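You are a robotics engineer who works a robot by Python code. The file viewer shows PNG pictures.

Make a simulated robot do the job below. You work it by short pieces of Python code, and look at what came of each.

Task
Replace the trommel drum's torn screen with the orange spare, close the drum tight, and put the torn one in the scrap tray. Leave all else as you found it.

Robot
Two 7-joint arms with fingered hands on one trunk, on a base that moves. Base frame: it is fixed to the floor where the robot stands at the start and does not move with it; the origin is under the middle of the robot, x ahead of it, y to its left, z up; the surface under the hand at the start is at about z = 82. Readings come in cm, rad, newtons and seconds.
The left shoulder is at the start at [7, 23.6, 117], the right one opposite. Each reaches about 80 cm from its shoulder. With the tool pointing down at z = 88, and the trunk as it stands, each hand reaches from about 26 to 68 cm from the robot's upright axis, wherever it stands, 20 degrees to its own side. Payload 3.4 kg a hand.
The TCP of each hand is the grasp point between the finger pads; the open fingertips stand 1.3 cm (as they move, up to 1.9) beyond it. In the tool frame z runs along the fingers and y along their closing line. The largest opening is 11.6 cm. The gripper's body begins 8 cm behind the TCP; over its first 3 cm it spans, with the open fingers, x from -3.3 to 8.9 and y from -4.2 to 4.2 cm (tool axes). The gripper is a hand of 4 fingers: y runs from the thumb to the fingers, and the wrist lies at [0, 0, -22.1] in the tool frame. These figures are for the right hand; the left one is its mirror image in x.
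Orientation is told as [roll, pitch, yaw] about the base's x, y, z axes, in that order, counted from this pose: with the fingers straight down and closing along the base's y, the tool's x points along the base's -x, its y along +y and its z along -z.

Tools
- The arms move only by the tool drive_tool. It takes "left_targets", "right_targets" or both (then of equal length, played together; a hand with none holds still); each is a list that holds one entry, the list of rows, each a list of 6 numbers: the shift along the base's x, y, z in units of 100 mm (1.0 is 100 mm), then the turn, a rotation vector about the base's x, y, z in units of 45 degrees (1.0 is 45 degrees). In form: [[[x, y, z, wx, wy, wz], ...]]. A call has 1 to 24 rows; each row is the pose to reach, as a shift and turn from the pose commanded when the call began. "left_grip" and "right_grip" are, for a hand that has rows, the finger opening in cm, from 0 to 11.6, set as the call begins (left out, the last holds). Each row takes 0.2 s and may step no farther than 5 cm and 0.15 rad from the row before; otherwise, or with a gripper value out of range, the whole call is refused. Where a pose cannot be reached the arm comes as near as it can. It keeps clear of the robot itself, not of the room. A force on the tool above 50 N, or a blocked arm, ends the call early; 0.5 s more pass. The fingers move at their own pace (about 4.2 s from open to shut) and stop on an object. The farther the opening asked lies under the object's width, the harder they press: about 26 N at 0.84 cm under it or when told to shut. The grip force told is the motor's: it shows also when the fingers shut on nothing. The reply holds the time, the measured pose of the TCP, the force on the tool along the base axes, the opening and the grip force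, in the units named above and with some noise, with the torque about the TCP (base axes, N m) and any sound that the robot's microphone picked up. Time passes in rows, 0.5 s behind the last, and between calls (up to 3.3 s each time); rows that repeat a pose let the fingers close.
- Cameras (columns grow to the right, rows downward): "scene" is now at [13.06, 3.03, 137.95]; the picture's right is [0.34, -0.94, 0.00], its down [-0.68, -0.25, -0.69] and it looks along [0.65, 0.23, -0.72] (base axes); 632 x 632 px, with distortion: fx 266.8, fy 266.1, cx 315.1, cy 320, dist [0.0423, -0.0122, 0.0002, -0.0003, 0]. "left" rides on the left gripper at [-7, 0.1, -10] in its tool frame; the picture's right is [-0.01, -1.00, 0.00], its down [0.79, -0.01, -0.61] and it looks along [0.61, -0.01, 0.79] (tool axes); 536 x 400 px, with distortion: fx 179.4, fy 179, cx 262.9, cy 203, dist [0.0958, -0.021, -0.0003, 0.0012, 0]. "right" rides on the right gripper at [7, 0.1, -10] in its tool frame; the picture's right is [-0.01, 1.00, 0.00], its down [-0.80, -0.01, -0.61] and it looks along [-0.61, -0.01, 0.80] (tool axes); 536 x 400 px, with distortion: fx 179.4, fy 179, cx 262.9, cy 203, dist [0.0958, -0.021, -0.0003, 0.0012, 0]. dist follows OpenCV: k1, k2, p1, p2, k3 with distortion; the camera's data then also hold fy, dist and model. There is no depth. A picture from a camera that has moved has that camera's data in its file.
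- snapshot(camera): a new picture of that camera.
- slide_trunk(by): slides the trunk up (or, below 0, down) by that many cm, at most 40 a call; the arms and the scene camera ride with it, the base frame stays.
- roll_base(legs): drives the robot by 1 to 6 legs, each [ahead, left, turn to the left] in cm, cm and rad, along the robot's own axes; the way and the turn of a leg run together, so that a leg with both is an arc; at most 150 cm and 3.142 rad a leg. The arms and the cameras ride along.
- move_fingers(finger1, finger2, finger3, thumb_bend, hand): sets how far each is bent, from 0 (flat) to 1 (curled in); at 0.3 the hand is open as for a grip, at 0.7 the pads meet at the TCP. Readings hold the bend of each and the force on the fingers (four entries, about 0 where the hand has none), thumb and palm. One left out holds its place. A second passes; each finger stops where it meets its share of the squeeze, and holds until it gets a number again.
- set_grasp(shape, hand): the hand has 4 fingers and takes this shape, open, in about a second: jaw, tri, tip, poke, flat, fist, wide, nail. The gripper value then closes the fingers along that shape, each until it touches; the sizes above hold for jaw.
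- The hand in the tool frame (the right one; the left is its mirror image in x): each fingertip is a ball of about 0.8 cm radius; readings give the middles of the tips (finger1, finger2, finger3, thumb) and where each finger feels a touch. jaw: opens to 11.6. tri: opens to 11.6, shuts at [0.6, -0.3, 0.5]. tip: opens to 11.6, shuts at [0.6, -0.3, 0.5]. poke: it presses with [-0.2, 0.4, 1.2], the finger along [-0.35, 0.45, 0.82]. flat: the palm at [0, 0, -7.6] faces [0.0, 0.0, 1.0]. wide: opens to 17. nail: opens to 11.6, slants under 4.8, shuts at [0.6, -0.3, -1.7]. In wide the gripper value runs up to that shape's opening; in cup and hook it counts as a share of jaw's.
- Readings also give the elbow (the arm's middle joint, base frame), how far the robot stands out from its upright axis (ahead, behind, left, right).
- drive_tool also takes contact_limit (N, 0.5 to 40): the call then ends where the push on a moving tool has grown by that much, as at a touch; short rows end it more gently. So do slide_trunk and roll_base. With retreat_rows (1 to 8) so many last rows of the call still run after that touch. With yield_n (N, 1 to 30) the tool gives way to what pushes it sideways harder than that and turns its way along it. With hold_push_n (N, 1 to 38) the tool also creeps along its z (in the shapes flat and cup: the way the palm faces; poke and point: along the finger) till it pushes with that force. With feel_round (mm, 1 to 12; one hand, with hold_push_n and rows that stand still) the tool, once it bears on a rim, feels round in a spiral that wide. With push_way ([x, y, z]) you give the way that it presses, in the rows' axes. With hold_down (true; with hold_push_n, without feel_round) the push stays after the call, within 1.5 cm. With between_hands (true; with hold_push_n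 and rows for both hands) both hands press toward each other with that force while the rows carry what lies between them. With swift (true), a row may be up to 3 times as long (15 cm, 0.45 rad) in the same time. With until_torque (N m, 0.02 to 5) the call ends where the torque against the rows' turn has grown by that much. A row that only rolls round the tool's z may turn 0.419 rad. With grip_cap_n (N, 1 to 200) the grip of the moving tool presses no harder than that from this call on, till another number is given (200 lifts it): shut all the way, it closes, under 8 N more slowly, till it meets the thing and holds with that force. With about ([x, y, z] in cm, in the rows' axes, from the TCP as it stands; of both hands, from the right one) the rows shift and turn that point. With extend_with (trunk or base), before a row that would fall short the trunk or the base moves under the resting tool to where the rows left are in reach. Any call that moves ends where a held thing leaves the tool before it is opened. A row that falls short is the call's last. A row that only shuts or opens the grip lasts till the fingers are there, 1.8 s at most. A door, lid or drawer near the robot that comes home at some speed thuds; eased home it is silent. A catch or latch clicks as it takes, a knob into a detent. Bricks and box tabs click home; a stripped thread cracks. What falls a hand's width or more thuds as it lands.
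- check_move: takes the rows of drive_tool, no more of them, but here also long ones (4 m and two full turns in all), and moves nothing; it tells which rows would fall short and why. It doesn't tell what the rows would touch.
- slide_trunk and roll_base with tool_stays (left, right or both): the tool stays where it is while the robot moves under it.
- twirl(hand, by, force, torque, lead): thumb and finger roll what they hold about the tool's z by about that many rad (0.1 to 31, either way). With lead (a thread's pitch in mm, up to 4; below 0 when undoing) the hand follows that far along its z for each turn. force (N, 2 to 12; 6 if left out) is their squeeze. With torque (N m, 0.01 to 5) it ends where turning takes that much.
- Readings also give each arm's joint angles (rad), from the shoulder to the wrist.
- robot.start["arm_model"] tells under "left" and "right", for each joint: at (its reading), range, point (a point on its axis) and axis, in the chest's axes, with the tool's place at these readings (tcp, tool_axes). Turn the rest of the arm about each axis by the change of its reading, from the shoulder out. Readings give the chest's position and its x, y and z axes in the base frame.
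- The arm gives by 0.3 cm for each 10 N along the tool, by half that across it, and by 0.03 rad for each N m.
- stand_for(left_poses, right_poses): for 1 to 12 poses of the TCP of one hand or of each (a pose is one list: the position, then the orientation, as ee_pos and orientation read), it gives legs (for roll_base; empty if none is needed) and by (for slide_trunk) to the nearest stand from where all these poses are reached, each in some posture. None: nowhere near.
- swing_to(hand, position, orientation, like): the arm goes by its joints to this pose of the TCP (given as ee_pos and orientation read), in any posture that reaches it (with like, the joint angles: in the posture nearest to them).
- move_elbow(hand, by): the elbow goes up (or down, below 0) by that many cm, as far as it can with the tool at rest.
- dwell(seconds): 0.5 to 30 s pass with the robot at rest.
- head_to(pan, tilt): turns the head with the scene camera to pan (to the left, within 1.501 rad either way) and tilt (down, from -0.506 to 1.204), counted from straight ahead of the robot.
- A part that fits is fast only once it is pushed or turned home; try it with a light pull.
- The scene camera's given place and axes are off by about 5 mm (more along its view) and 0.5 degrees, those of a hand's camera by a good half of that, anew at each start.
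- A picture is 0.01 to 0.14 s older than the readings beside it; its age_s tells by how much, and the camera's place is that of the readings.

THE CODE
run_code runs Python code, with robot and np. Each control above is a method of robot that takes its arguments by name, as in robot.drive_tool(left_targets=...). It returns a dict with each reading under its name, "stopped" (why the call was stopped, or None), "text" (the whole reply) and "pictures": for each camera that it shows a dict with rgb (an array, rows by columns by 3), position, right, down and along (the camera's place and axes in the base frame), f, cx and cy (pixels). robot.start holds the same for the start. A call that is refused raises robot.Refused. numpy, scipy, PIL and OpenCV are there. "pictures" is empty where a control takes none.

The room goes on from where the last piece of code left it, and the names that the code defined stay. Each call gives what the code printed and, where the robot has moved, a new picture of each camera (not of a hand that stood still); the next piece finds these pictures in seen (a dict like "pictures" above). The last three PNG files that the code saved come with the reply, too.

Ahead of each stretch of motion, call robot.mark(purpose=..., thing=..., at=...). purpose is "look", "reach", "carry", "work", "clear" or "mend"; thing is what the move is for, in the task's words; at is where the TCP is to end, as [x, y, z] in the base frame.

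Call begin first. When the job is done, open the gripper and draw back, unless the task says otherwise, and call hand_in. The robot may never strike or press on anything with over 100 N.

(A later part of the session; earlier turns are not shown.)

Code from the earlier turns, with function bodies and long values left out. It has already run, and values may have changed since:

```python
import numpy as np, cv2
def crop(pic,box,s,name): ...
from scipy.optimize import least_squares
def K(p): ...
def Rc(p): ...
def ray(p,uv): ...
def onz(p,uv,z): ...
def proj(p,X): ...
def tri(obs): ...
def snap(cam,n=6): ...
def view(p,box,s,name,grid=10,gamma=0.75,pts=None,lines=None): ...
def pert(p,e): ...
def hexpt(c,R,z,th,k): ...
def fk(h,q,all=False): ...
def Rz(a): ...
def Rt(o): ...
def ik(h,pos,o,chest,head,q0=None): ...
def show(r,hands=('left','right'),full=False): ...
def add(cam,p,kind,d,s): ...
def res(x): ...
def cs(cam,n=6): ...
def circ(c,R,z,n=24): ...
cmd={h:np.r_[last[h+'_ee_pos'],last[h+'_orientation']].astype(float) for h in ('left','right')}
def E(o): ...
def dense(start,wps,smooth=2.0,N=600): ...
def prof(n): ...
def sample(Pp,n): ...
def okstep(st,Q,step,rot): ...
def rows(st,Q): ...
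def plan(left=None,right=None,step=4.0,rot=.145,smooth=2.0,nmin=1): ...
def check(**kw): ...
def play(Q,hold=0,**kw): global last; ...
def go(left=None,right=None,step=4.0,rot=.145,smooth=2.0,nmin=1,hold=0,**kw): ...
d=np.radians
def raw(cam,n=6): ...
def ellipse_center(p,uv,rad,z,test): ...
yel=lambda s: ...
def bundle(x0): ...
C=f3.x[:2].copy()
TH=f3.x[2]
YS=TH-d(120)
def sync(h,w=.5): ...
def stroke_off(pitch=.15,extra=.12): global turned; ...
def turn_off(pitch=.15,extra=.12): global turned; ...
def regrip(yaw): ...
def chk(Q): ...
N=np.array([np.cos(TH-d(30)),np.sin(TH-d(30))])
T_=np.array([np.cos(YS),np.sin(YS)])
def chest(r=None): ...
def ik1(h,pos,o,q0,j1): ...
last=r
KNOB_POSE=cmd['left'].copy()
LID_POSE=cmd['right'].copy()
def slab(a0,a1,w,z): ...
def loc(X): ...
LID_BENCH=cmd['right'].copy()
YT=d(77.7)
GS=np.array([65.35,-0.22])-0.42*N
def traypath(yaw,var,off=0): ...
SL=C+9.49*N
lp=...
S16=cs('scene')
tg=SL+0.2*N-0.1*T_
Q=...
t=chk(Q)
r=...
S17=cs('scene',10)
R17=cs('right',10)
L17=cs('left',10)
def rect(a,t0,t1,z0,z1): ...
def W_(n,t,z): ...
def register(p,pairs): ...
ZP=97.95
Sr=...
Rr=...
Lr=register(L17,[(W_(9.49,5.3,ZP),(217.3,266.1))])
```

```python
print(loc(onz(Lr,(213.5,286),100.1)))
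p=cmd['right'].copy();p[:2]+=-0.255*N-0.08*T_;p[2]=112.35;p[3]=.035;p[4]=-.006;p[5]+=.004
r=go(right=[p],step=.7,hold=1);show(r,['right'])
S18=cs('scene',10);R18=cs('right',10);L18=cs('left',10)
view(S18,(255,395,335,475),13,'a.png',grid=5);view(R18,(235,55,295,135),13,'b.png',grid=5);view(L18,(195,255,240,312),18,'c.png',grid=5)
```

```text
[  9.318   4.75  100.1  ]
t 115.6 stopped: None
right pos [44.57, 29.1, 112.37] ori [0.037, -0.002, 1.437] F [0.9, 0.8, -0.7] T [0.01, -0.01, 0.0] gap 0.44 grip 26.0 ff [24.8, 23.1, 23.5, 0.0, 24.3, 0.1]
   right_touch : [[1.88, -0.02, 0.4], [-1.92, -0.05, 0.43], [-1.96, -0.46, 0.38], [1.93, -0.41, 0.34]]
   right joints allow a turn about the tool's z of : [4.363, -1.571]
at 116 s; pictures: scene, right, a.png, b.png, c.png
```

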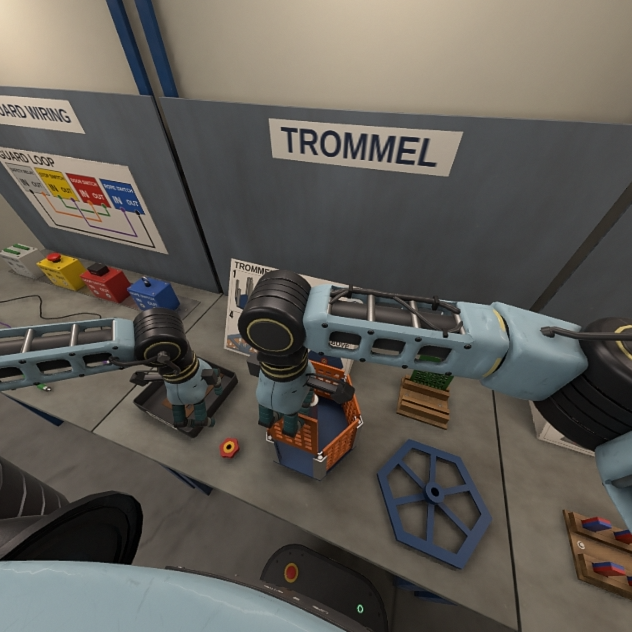

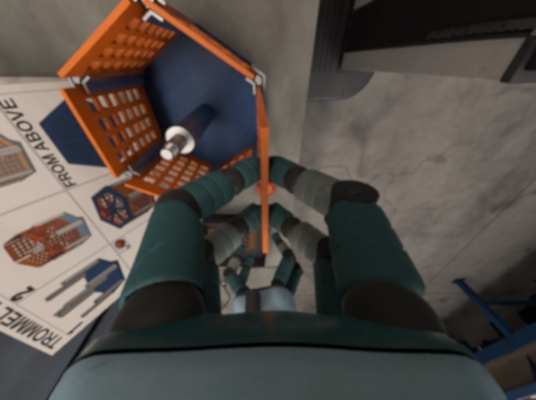

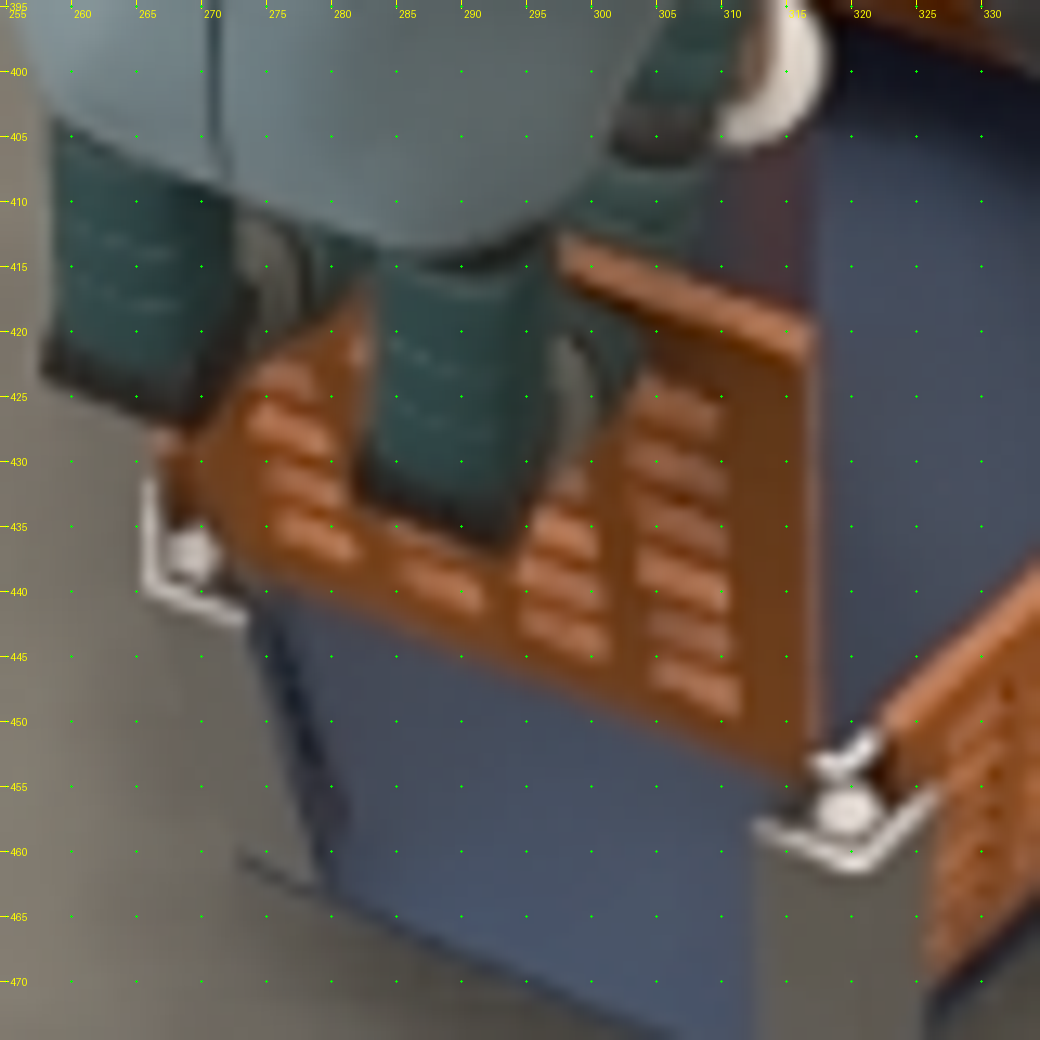

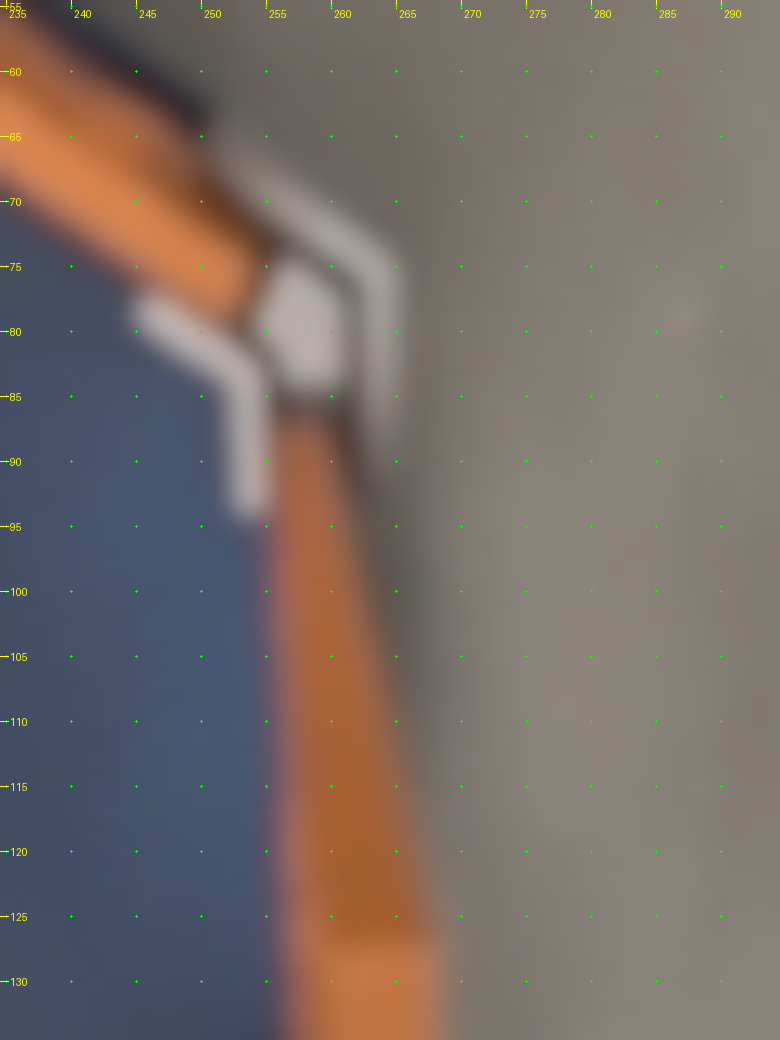

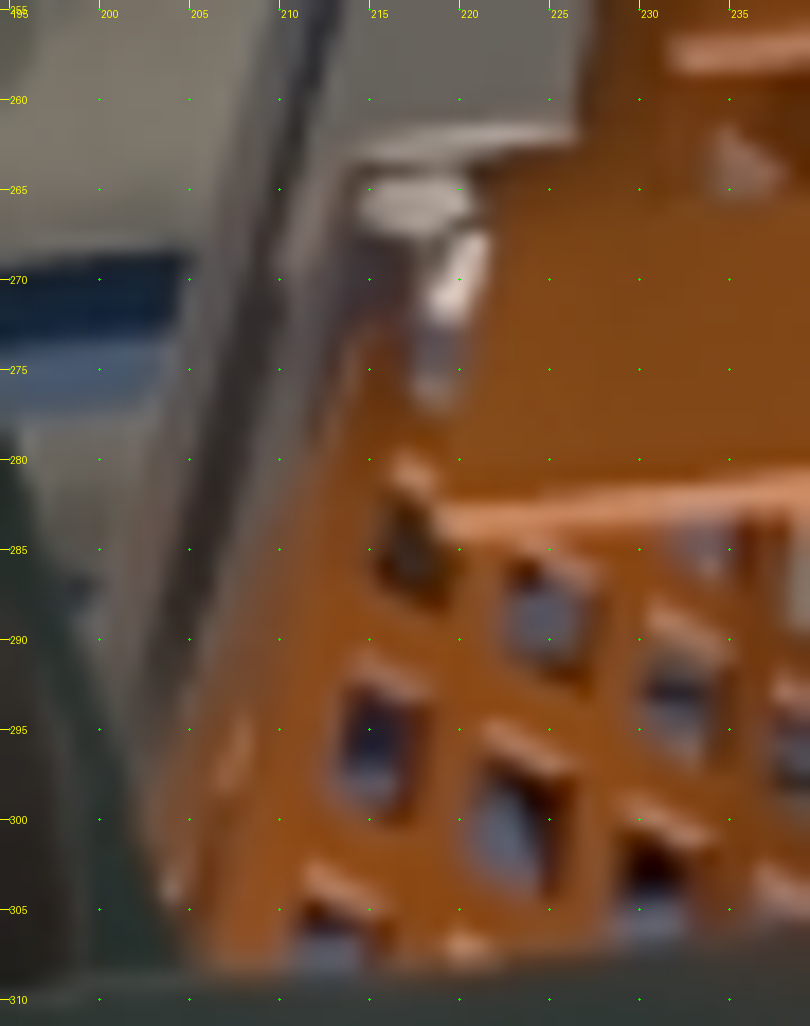

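```python
p=cmd['right'].copy();p[:2]+=0.05*N;p[2]=110.6
r=go(right=[p],step=.25,contact_limit=4,hold=2);show(r,['right'])
S19=cs('scene',10);R19=cs('right',10);L19=cs('left',10)
view(S19,(255,395,335,475),13,'a.png',grid=5);view(R19,(235,55,295,135),13,'b.png',grid=5);view(L19,(195,255,240,312),18,'c.png',grid=5)
```

```text
t 118.5 stopped: None
right pos [44.57, 29.03, 110.58] ori [0.037, -0.002, 1.437] F [1.0, -0.1, -0.7] T [0.0, -0.01, -0.02] gap 0.37 grip 26.1 ff [23.4, 23.2, 24.2, 0.0, 22.3, 0.1]
   left_mean force : [0.41, -0.03, -0.27]
   right_mean force : [-0.09, -0.11, -0.38]
   right_touch : [[1.85, 0.05, 0.41], [-1.86, -0.03, 0.43], [-1.88, -0.34, 0.42], [1.93, -0.31, 0.31]]
   right joints allow a turn about the tool's z of : [4.363, -1.571]
at 118 s; pictures: scene, right, a.png, b.png, c.png
```

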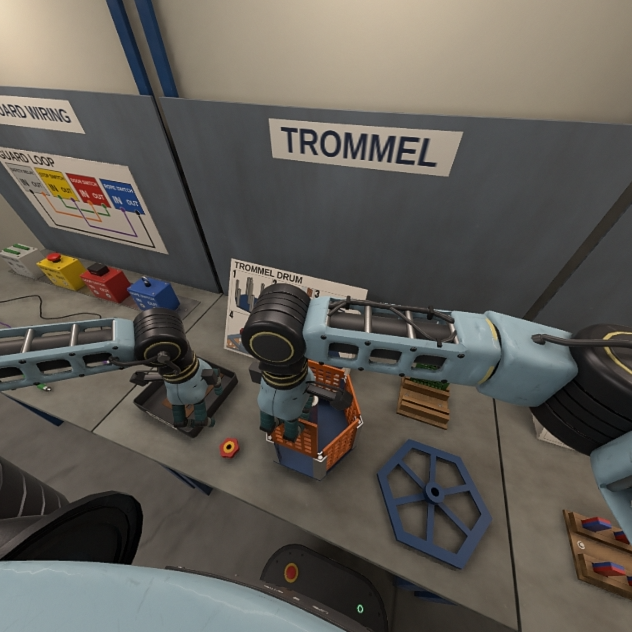

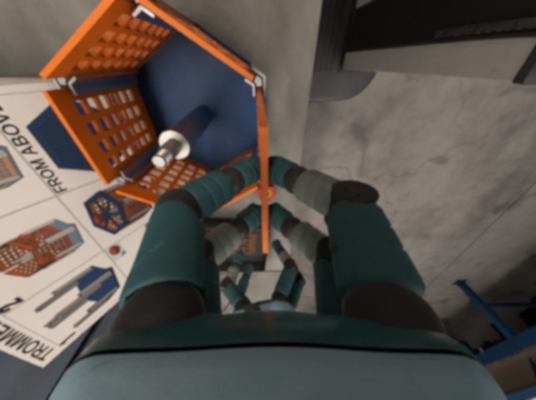

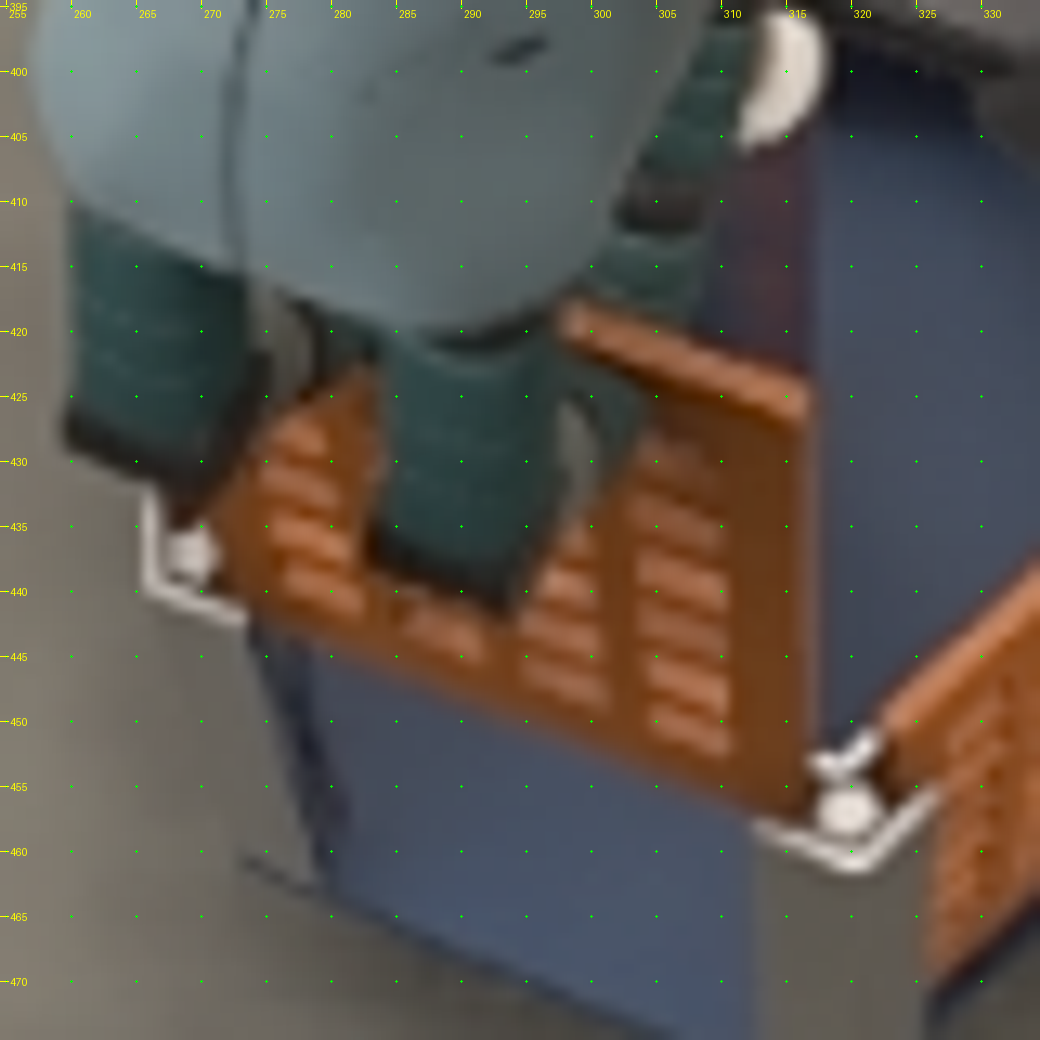

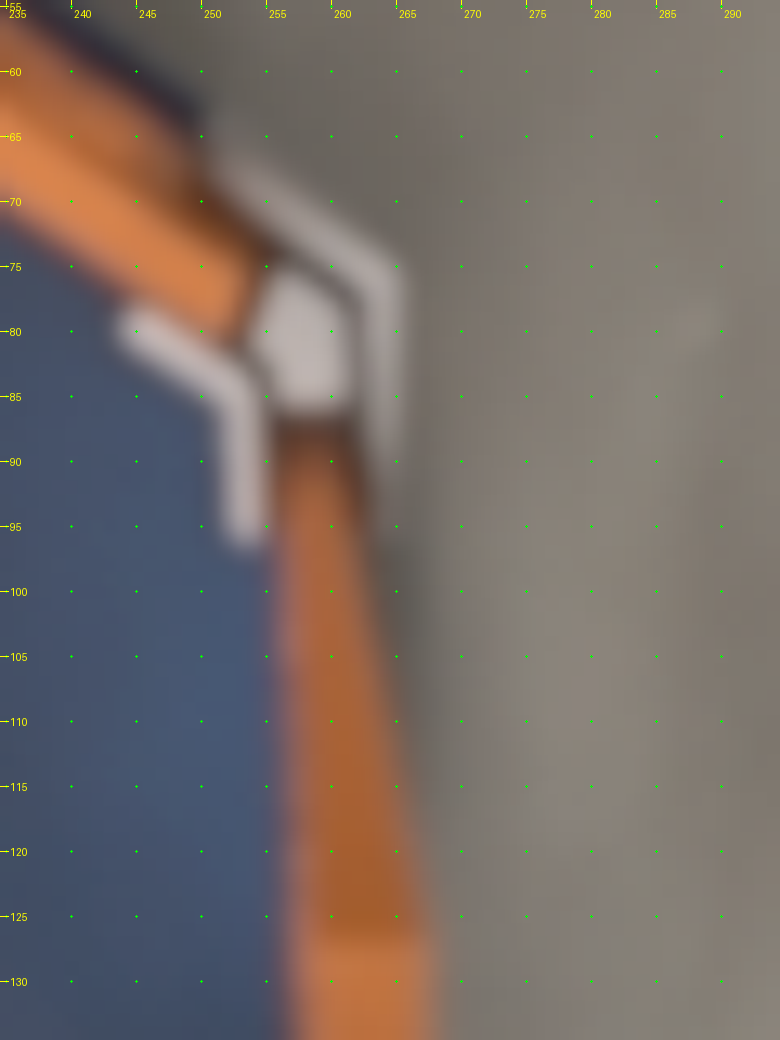

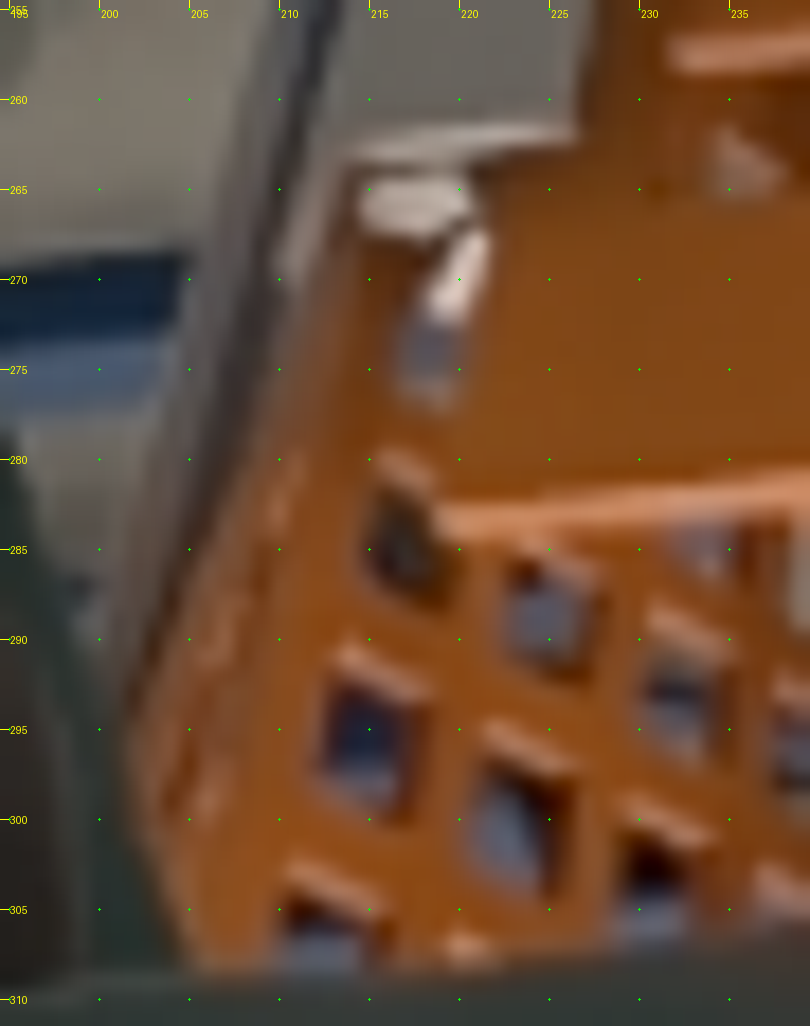

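```python
p=cmd['right'].copy();p[:2]+=0.05*T_;p[2]=99.7
Q=plan(right=[p],step=1.0)
tail=np.tile(p,(5,1));tail[:,2]=np.linspace(99.45,98.4,5);Q['right']=np.vstack([Q['right'],tail])
r=play(Q,contact_limit=8);show(r,['right'],True)
S20=cs('scene',10);R20=cs('right',10);L20=cs('left',10)
view(S20,(255,410,335,490),13,'a.png',grid=5);view(R20,(200,55,330,270),5,'b.png');view(L20,(180,240,260,312),13,'c.png',grid=5)
```

```text
t 124.5 stopped: stopped in row 18 (right hand): the force on the tool changed by as much as was asked; the commanded pose now lies on the row's line, as far along as the tool got
right pos [44.41, 29.0, 99.22] ori [0.037, -0.004, 1.437] F [-1.1, -2.1, 1.8] T [0.0, 0.04, -0.01] gap 0.38 grip 25.8 ff [23.9, 24.7, 24.6, 0.1, 22.6, 0.0]
   q [1.36, -0.152, -1.763, 1.555, 1.395, -1.401, -1.398] elbow [43.35, -1.34, 126.56] tips [[1.93, 0.51, 0.43], [-1.92, 0.52, 0.43], [-1.97, -0.81, 0.34], [1.94, -0.81, 0.28]]
   right_touch : [[1.87, 0.02, 0.34], [-1.95, 0.0, 0.42], [-1.89, -0.36, 0.42], [1.88, -0.43, 0.34]]
   right joints allow a turn about the tool's z of : [4.712, -1.571]
   stopped in row 18 (right hand) : the force on the tool changed by as much as was asked; the commanded pose now lies on the row's line, as far along as the tool got
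at 124 s; pictures: scene, right, a.png, b.png, c.png
```

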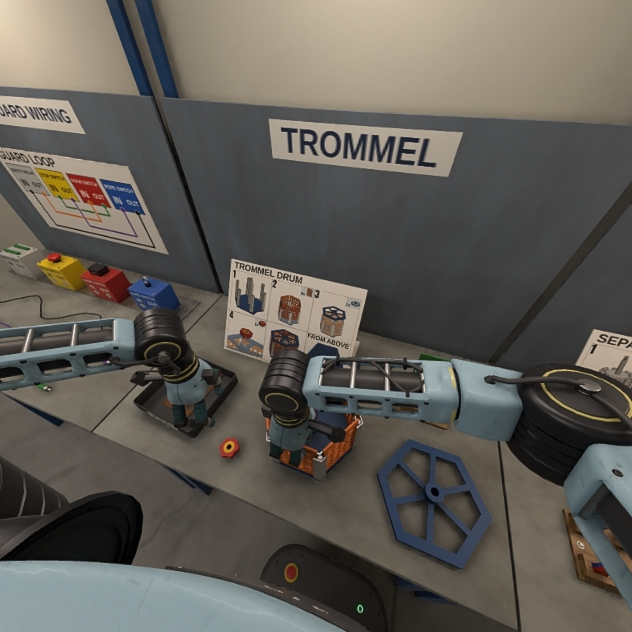

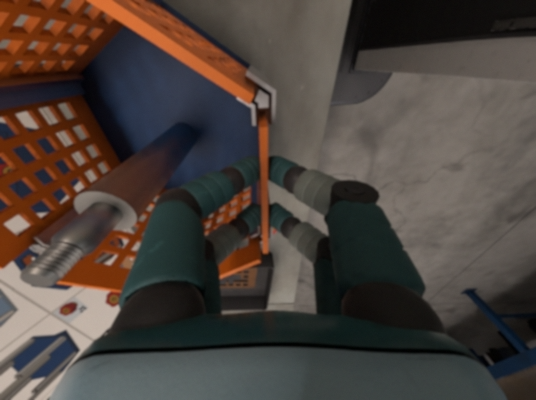

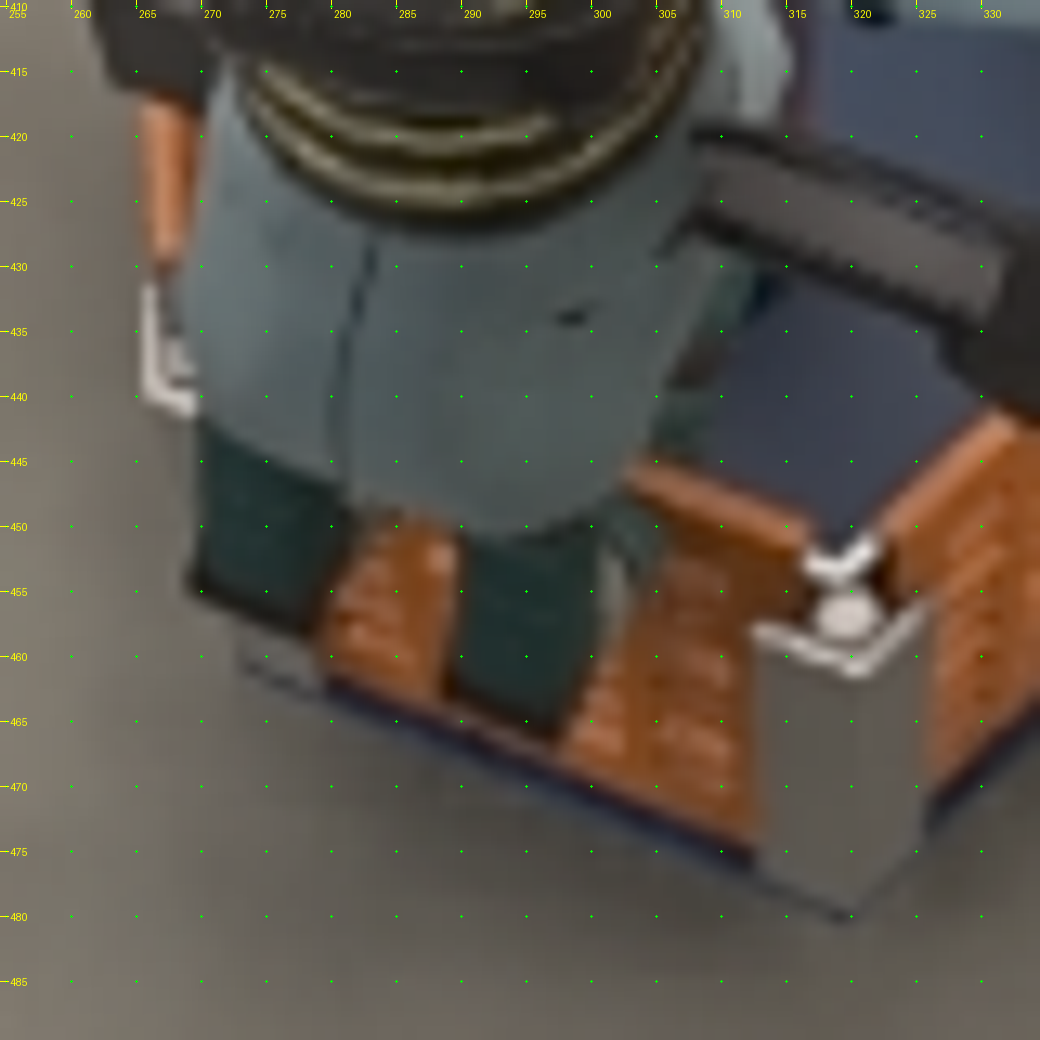

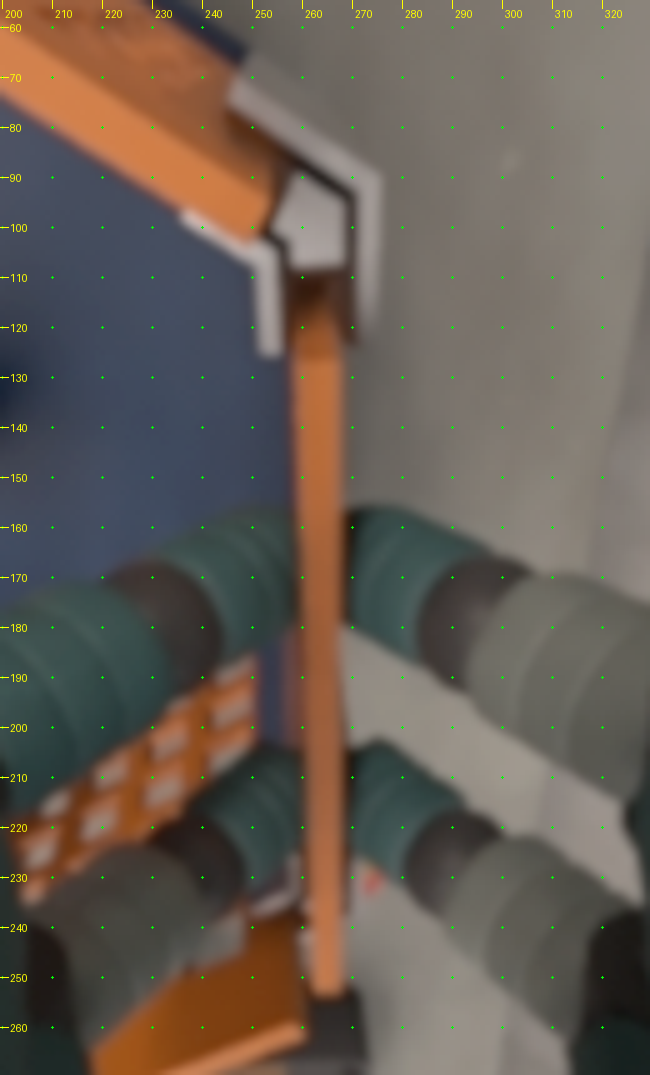

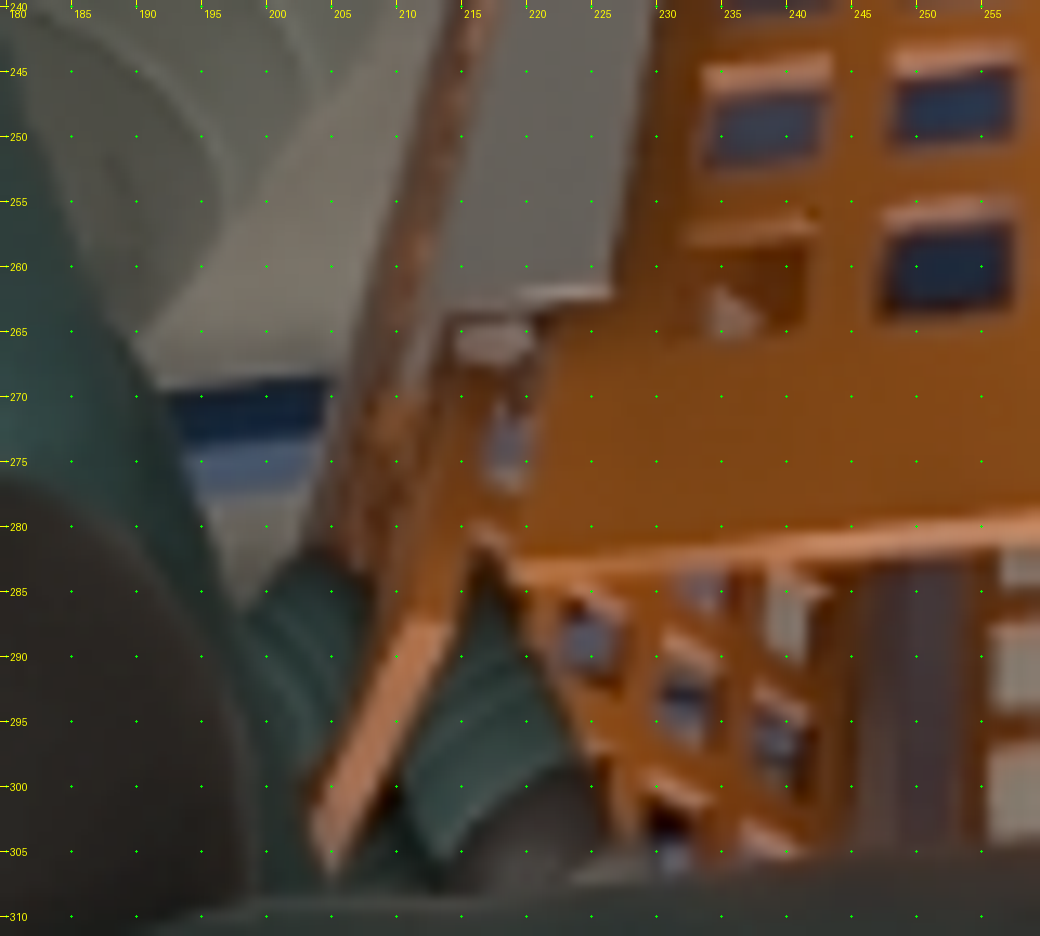

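```python
def zat(p,uv,xy):
    dd=ray(p,uv);o=np.array(p['position']);s=(np.array(xy[:2])-o[:2])@dd[:2]/(dd[:2]@dd[:2]);return loc(o+s*dd)
print('spare',zat(Lr,(212.3,287.4),W_(9.49,4.8,0)),'neighbour',zat(Lr,(218.8,283.7),W_(8.87,5.84,0)))
kc=ellipse_center(L20,(246,137),12,83.95,yel);print('knob',kc, KNOB_POSE)
view(L20,(220,108,275,160),16,'a.png',lines=[circ(kc[0][:2],2.36,83.95)],pts=[hexpt(kc[0][:2],2.36,83.95,d(125+90),k) for k in range(6)])
print(LID_BENCH,LID_POSE,cmd)
```

```text
spare [  9.423   4.808 100.308] neighbour [  8.925   5.832 100.309]
knob (array([45.724, 46.798,  1.23 ]), array([245.715, 136.707]), np.float64(0.010177435606776652)) [45.6   46.89  83.8    0.001 -0.004  2.182]
[46.43  -0.983 84.7    0.     0.     1.443] [ 53.93   28.06  102.05    0.      0.      1.443] {'left': array([ 47.5  ,  49.   , 101.   ,   0.   ,   0.   ,   1.833]), 'right': array([44.41 , 29.   , 99.22 ,  0.037, -0.004,  1.437])}
at 124 s; pictures: a.png
```

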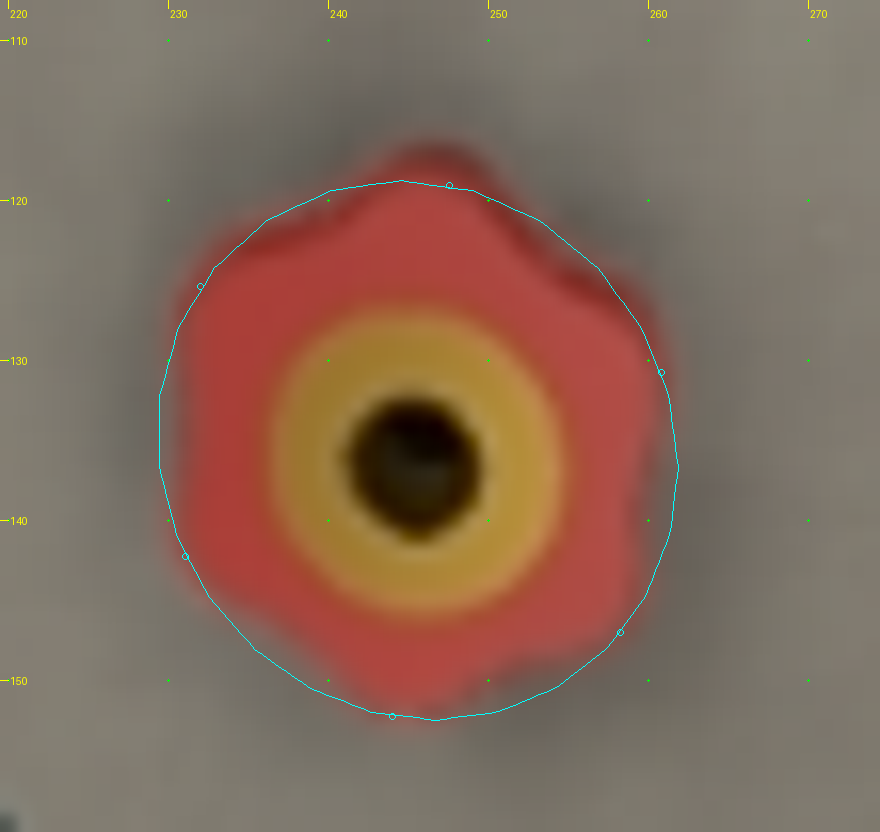

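```python
robot.mark(purpose='clear',thing='orange spare screen',at=[44.5,29,104])
r=go(right=[cmd['right']],right_grip=4.4);show(r,['right'])
sync('right',.6);sync('left',.4)
robot.mark(purpose='reach',thing='drum lid',at=list(LID_BENCH[:3]))
rp=cmd['right'][:2]
Q=plan(left=[[45.6,46.92,89,0,0,d(127)],[45.6,46.92,87,0,0,d(127)]],right=[[*rp,104.5,0,0,YS],[44.5,12,104,0,0,YS],[*LID_BENCH[:2],94,0,0,YS],[*LID_BENCH[:2],88,0,0,YS]],smooth=1.2)
print(Q['right'][:,:3]);t=chk(Q);print(t)
if 'every row' in t:
    r=play(Q);show(r)
R21=cs('right');L21=cs('left')
zl=84.7-(102.05-100.45)
view(R21,(110,0,420,260),3.6,'a.png',lines=[circ(LID_BENCH[:2],1.9,zl+2.25),[hexpt(LID_BENCH[:2],11.99,zl,TH,k) for k in range(7)]],grid=20)
view(L21,(190,120,340,250),6,'b.png',lines=[circ([45.6,46.92],2.36,84.0)])
```

```text
t 125.6 stopped: None
right pos [44.51, 29.22, 99.21] ori [0.035, -0.002, 1.438] F [0.0, 0.3, 0.1] T [-0.03, 0.02, 0.04] gap 4.33 grip 0.1 ff [0.1, 0.0, 0.0, 0.0, 0.0, 0.1]
   left_mean force : [-0.04, -0.25, -0.11]
   right_mean force : [-0.65, -0.97, 1.09]
   right joints allow a turn about the tool's z of : [4.712, -1.571]
[[ 44.47   29.131 101.166]
 [ 44.471  28.312 104.23 ]
 [ 44.478  24.653 104.369]
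 [ 44.485  20.748 104.255]
 [ 44.492  16.843 104.141]
 [ 44.516  12.97  103.941]
 [ 44.847   9.665 102.2  ]
 [ 45.304   6.591  99.834]
 [ 45.761   3.517  97.466]
 [ 46.214   0.471  95.085]
 [ 46.428  -0.968  91.899]
 [ 46.43   -0.983  89.302]
 [ 46.43   -0.983  88.   ]]
every row is in reach
t 129.3 stopped: None
left pos [45.65, 46.89, 87.06] ori [-0.008, 0.001, 2.21] F [-0.2, 1.2, -0.6] T [0.01, 0.01, 0.01] gap 5.22 grip 0.1 ff [0.1, 0.0, 0.0, 0.0, 0.0, 0.0]
right pos [46.4, -0.98, 88.05] ori [0.003, -0.004, 1.445] F [0.3, -0.3, -0.3] T [0.02, 0.03, 0.03] gap 4.33 grip 0.1 ff [0.0, 0.0, 0.0, 0.0, 0.0, 0.0]
   left joints allow a turn about the tool's z of : [4.887, -1.222]
   right joints allow a turn about the tool's z of : [5.934, -1.396]
at 129 s; pictures: scene, right, left, a.png, b.png
```

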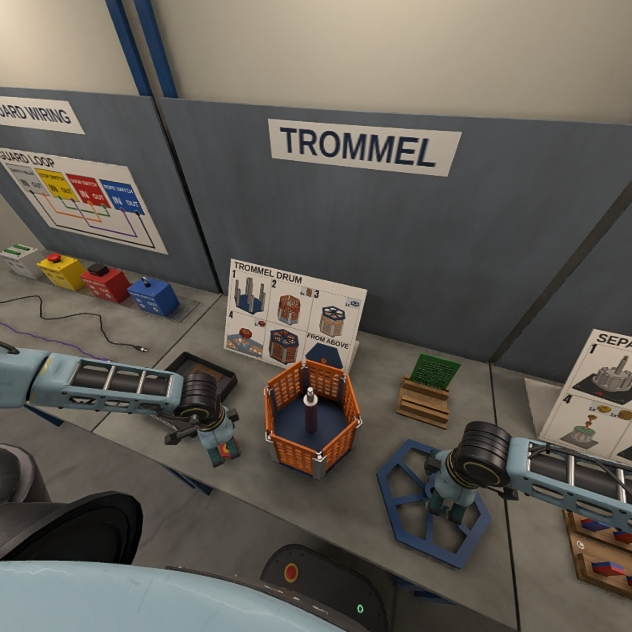

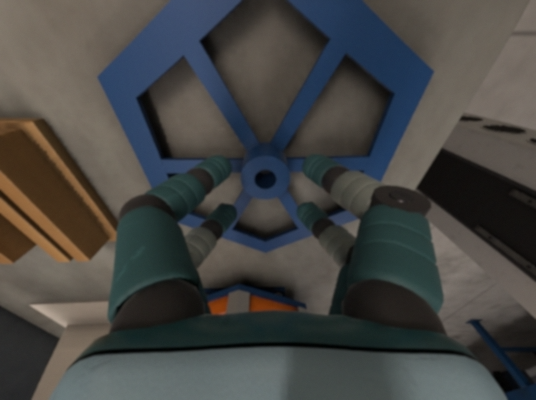

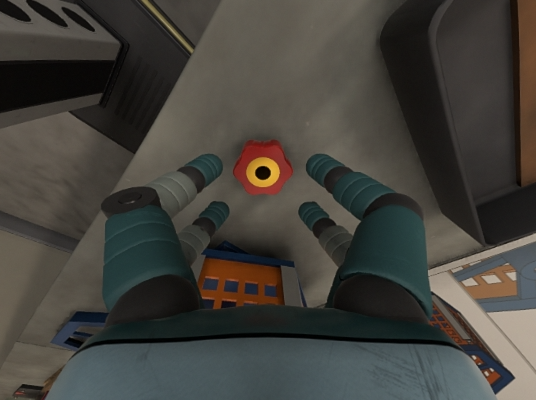

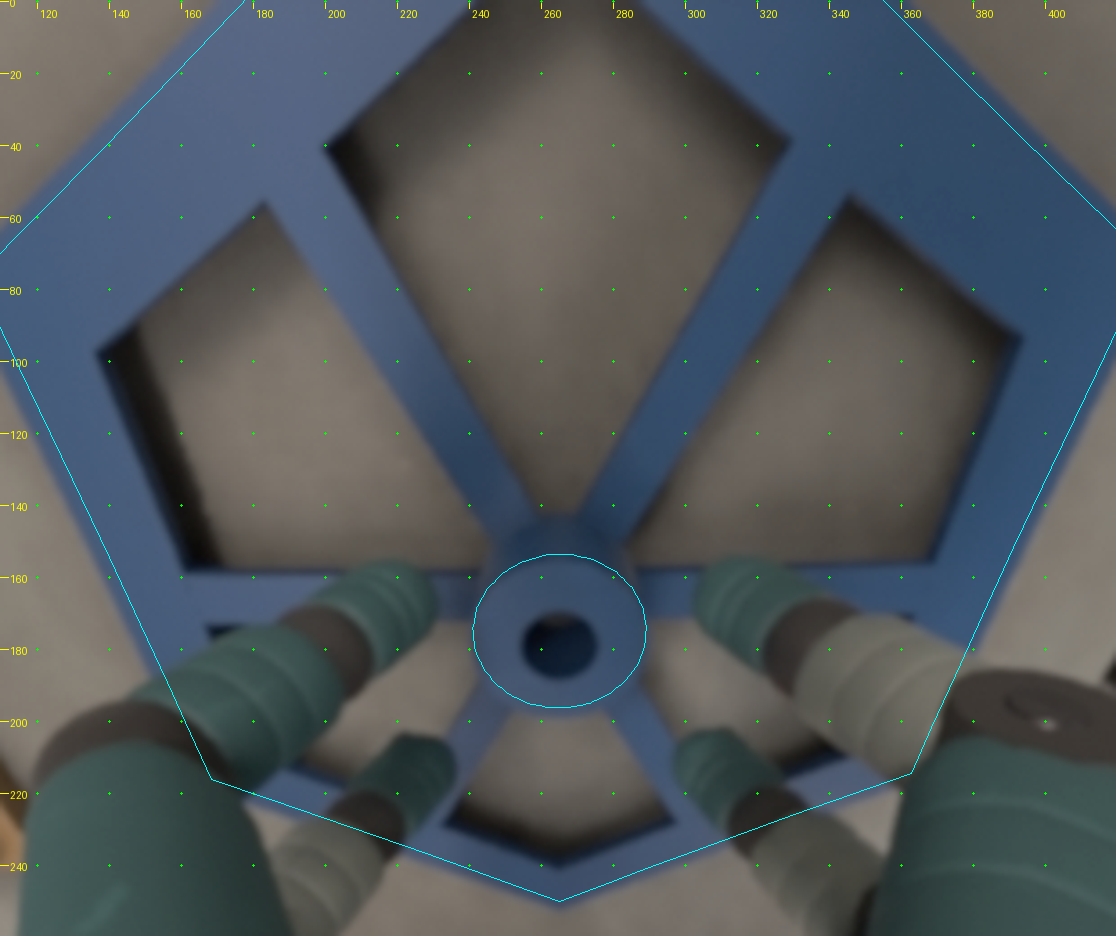

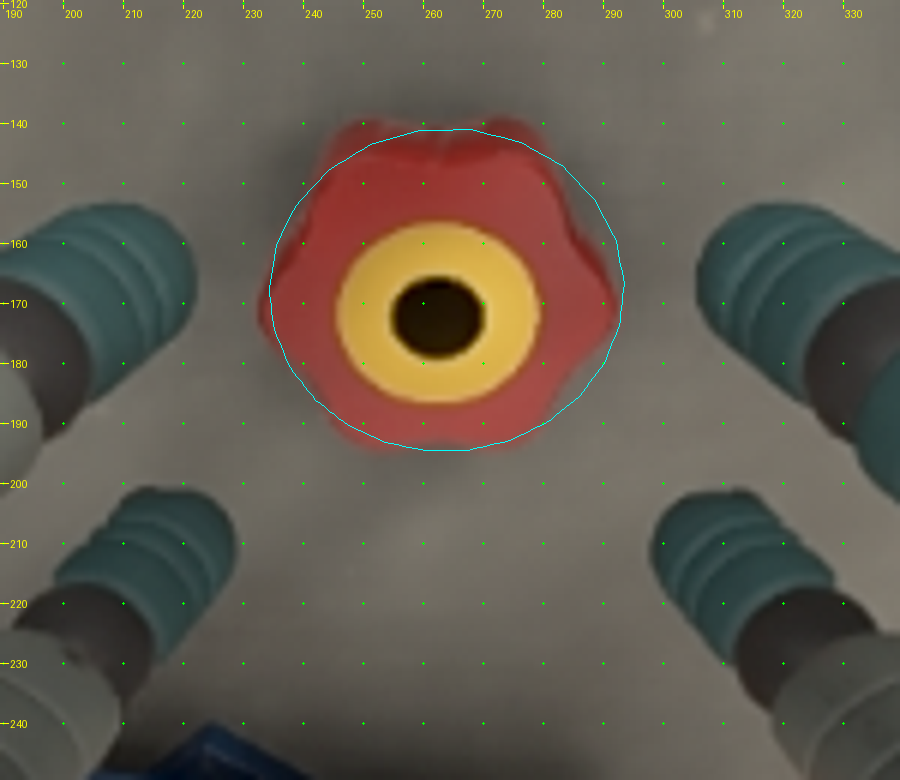

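```python
S21=cs('scene')
cmd['left'][3]+=-.007;cmd['left'][5]+=-.007;cmd['right'][3]+=.002;cmd['right'][4]+=-.002
r=go(left=[[45.6,46.88,83.78,0,0,d(127)]],right=[[46.44,-0.95,84.82,0,0,YS]],step=1.2);show(r)
r=go(left=[cmd['left']],right=[cmd['right']],left_grip=0,right_grip=0,grip_cap_n=19,hold=3);show(r,full=True)
R22=cs('right');L22=cs('left')
view(R22,(200,140,330,260),7,'a.png');view(L22,(200,140,330,260),6,'b.png');view(S21,(250,345,380,490),7,'c.png',grid=0)
```

```text
t 130.7 stopped: None
left pos [45.55, 46.93, 83.8] ori [-0.003, 0.003, 2.218] F [0.4, 0.2, -0.2] T [0.0, -0.03, -0.01] gap 5.22 grip 0.0 ff [0.0, 0.0, 0.0, 0.0, 0.0, 0.0]
right pos [46.45, -1.0, 84.85] ori [0.003, -0.004, 1.445] F [0.6, 0.1, 0.1] T [-0.01, -0.02, -0.01] gap 4.33 grip 0.1 ff [0.0, 0.0, 0.1, 0.1, 0.0, 0.0]
   left joints allow a turn about the tool's z of : [4.887, -1.222]
   right joints allow a turn about the tool's z of : [5.934, -1.396]
t 133.1 stopped: None
left pos [45.56, 46.94, 83.79] ori [-0.006, 0.002, 2.217] F [0.6, 0.2, -0.2] T [0.02, -0.01, 0.01] gap 2.29 grip 13.0 ff [12.0, 11.8, 10.5, 0.0, 12.5, 0.1]
   q [1.154, 1.272, -2.105, 2.037, -2.251, 0.848, 1.845] elbow [35.39, 66.11, 127.55] tips [[-1.89, 1.93, 0.38], [1.94, 1.83, 0.55], [1.83, -1.83, 0.43], [-1.94, -1.68, 0.44]]
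right pos [46.47, -1.01, 84.88] ori [0.005, -0.004, 1.443] F [0.7, -0.2, 0.4] T [0.03, 0.06, -0.02] gap 2.02 grip 18.8 ff [18.3, 17.7, 16.4, 0.0, 17.6, 0.1]
   q [1.192, 0.744, -1.995, 1.855, 1.047, -1.031, -1.822] elbow [34.81, -23.84, 123.89] tips [[1.89, 1.76, 0.52], [-1.92, 1.8, 0.52], [-1.89, -1.92, 0.47], [1.8, -1.87, 0.49]]
   left_mean force : [-0.11, -0.04, 0.03]
   left_touch : [[-1.57, 1.52, 0.46], [1.55, 1.39, 0.43], [1.56, -1.51, 0.37], [-1.69, -1.45, 0.39]]
   right_mean force : [0.52, -0.03, 0.73]
   right_touch : [[2.21, 1.97, 1.37], [-2.37, 1.94, 1.38], [-2.26, -2.14, 1.42], [2.19, -2.0, 1.25]]
   left joints allow a turn about the tool's z of : [4.887, -1.222]
   right joints allow a turn about the tool's z of : [5.934, -1.396]
at 133 s; pictures: scene, right, left, a.png, b.png, c.png
```

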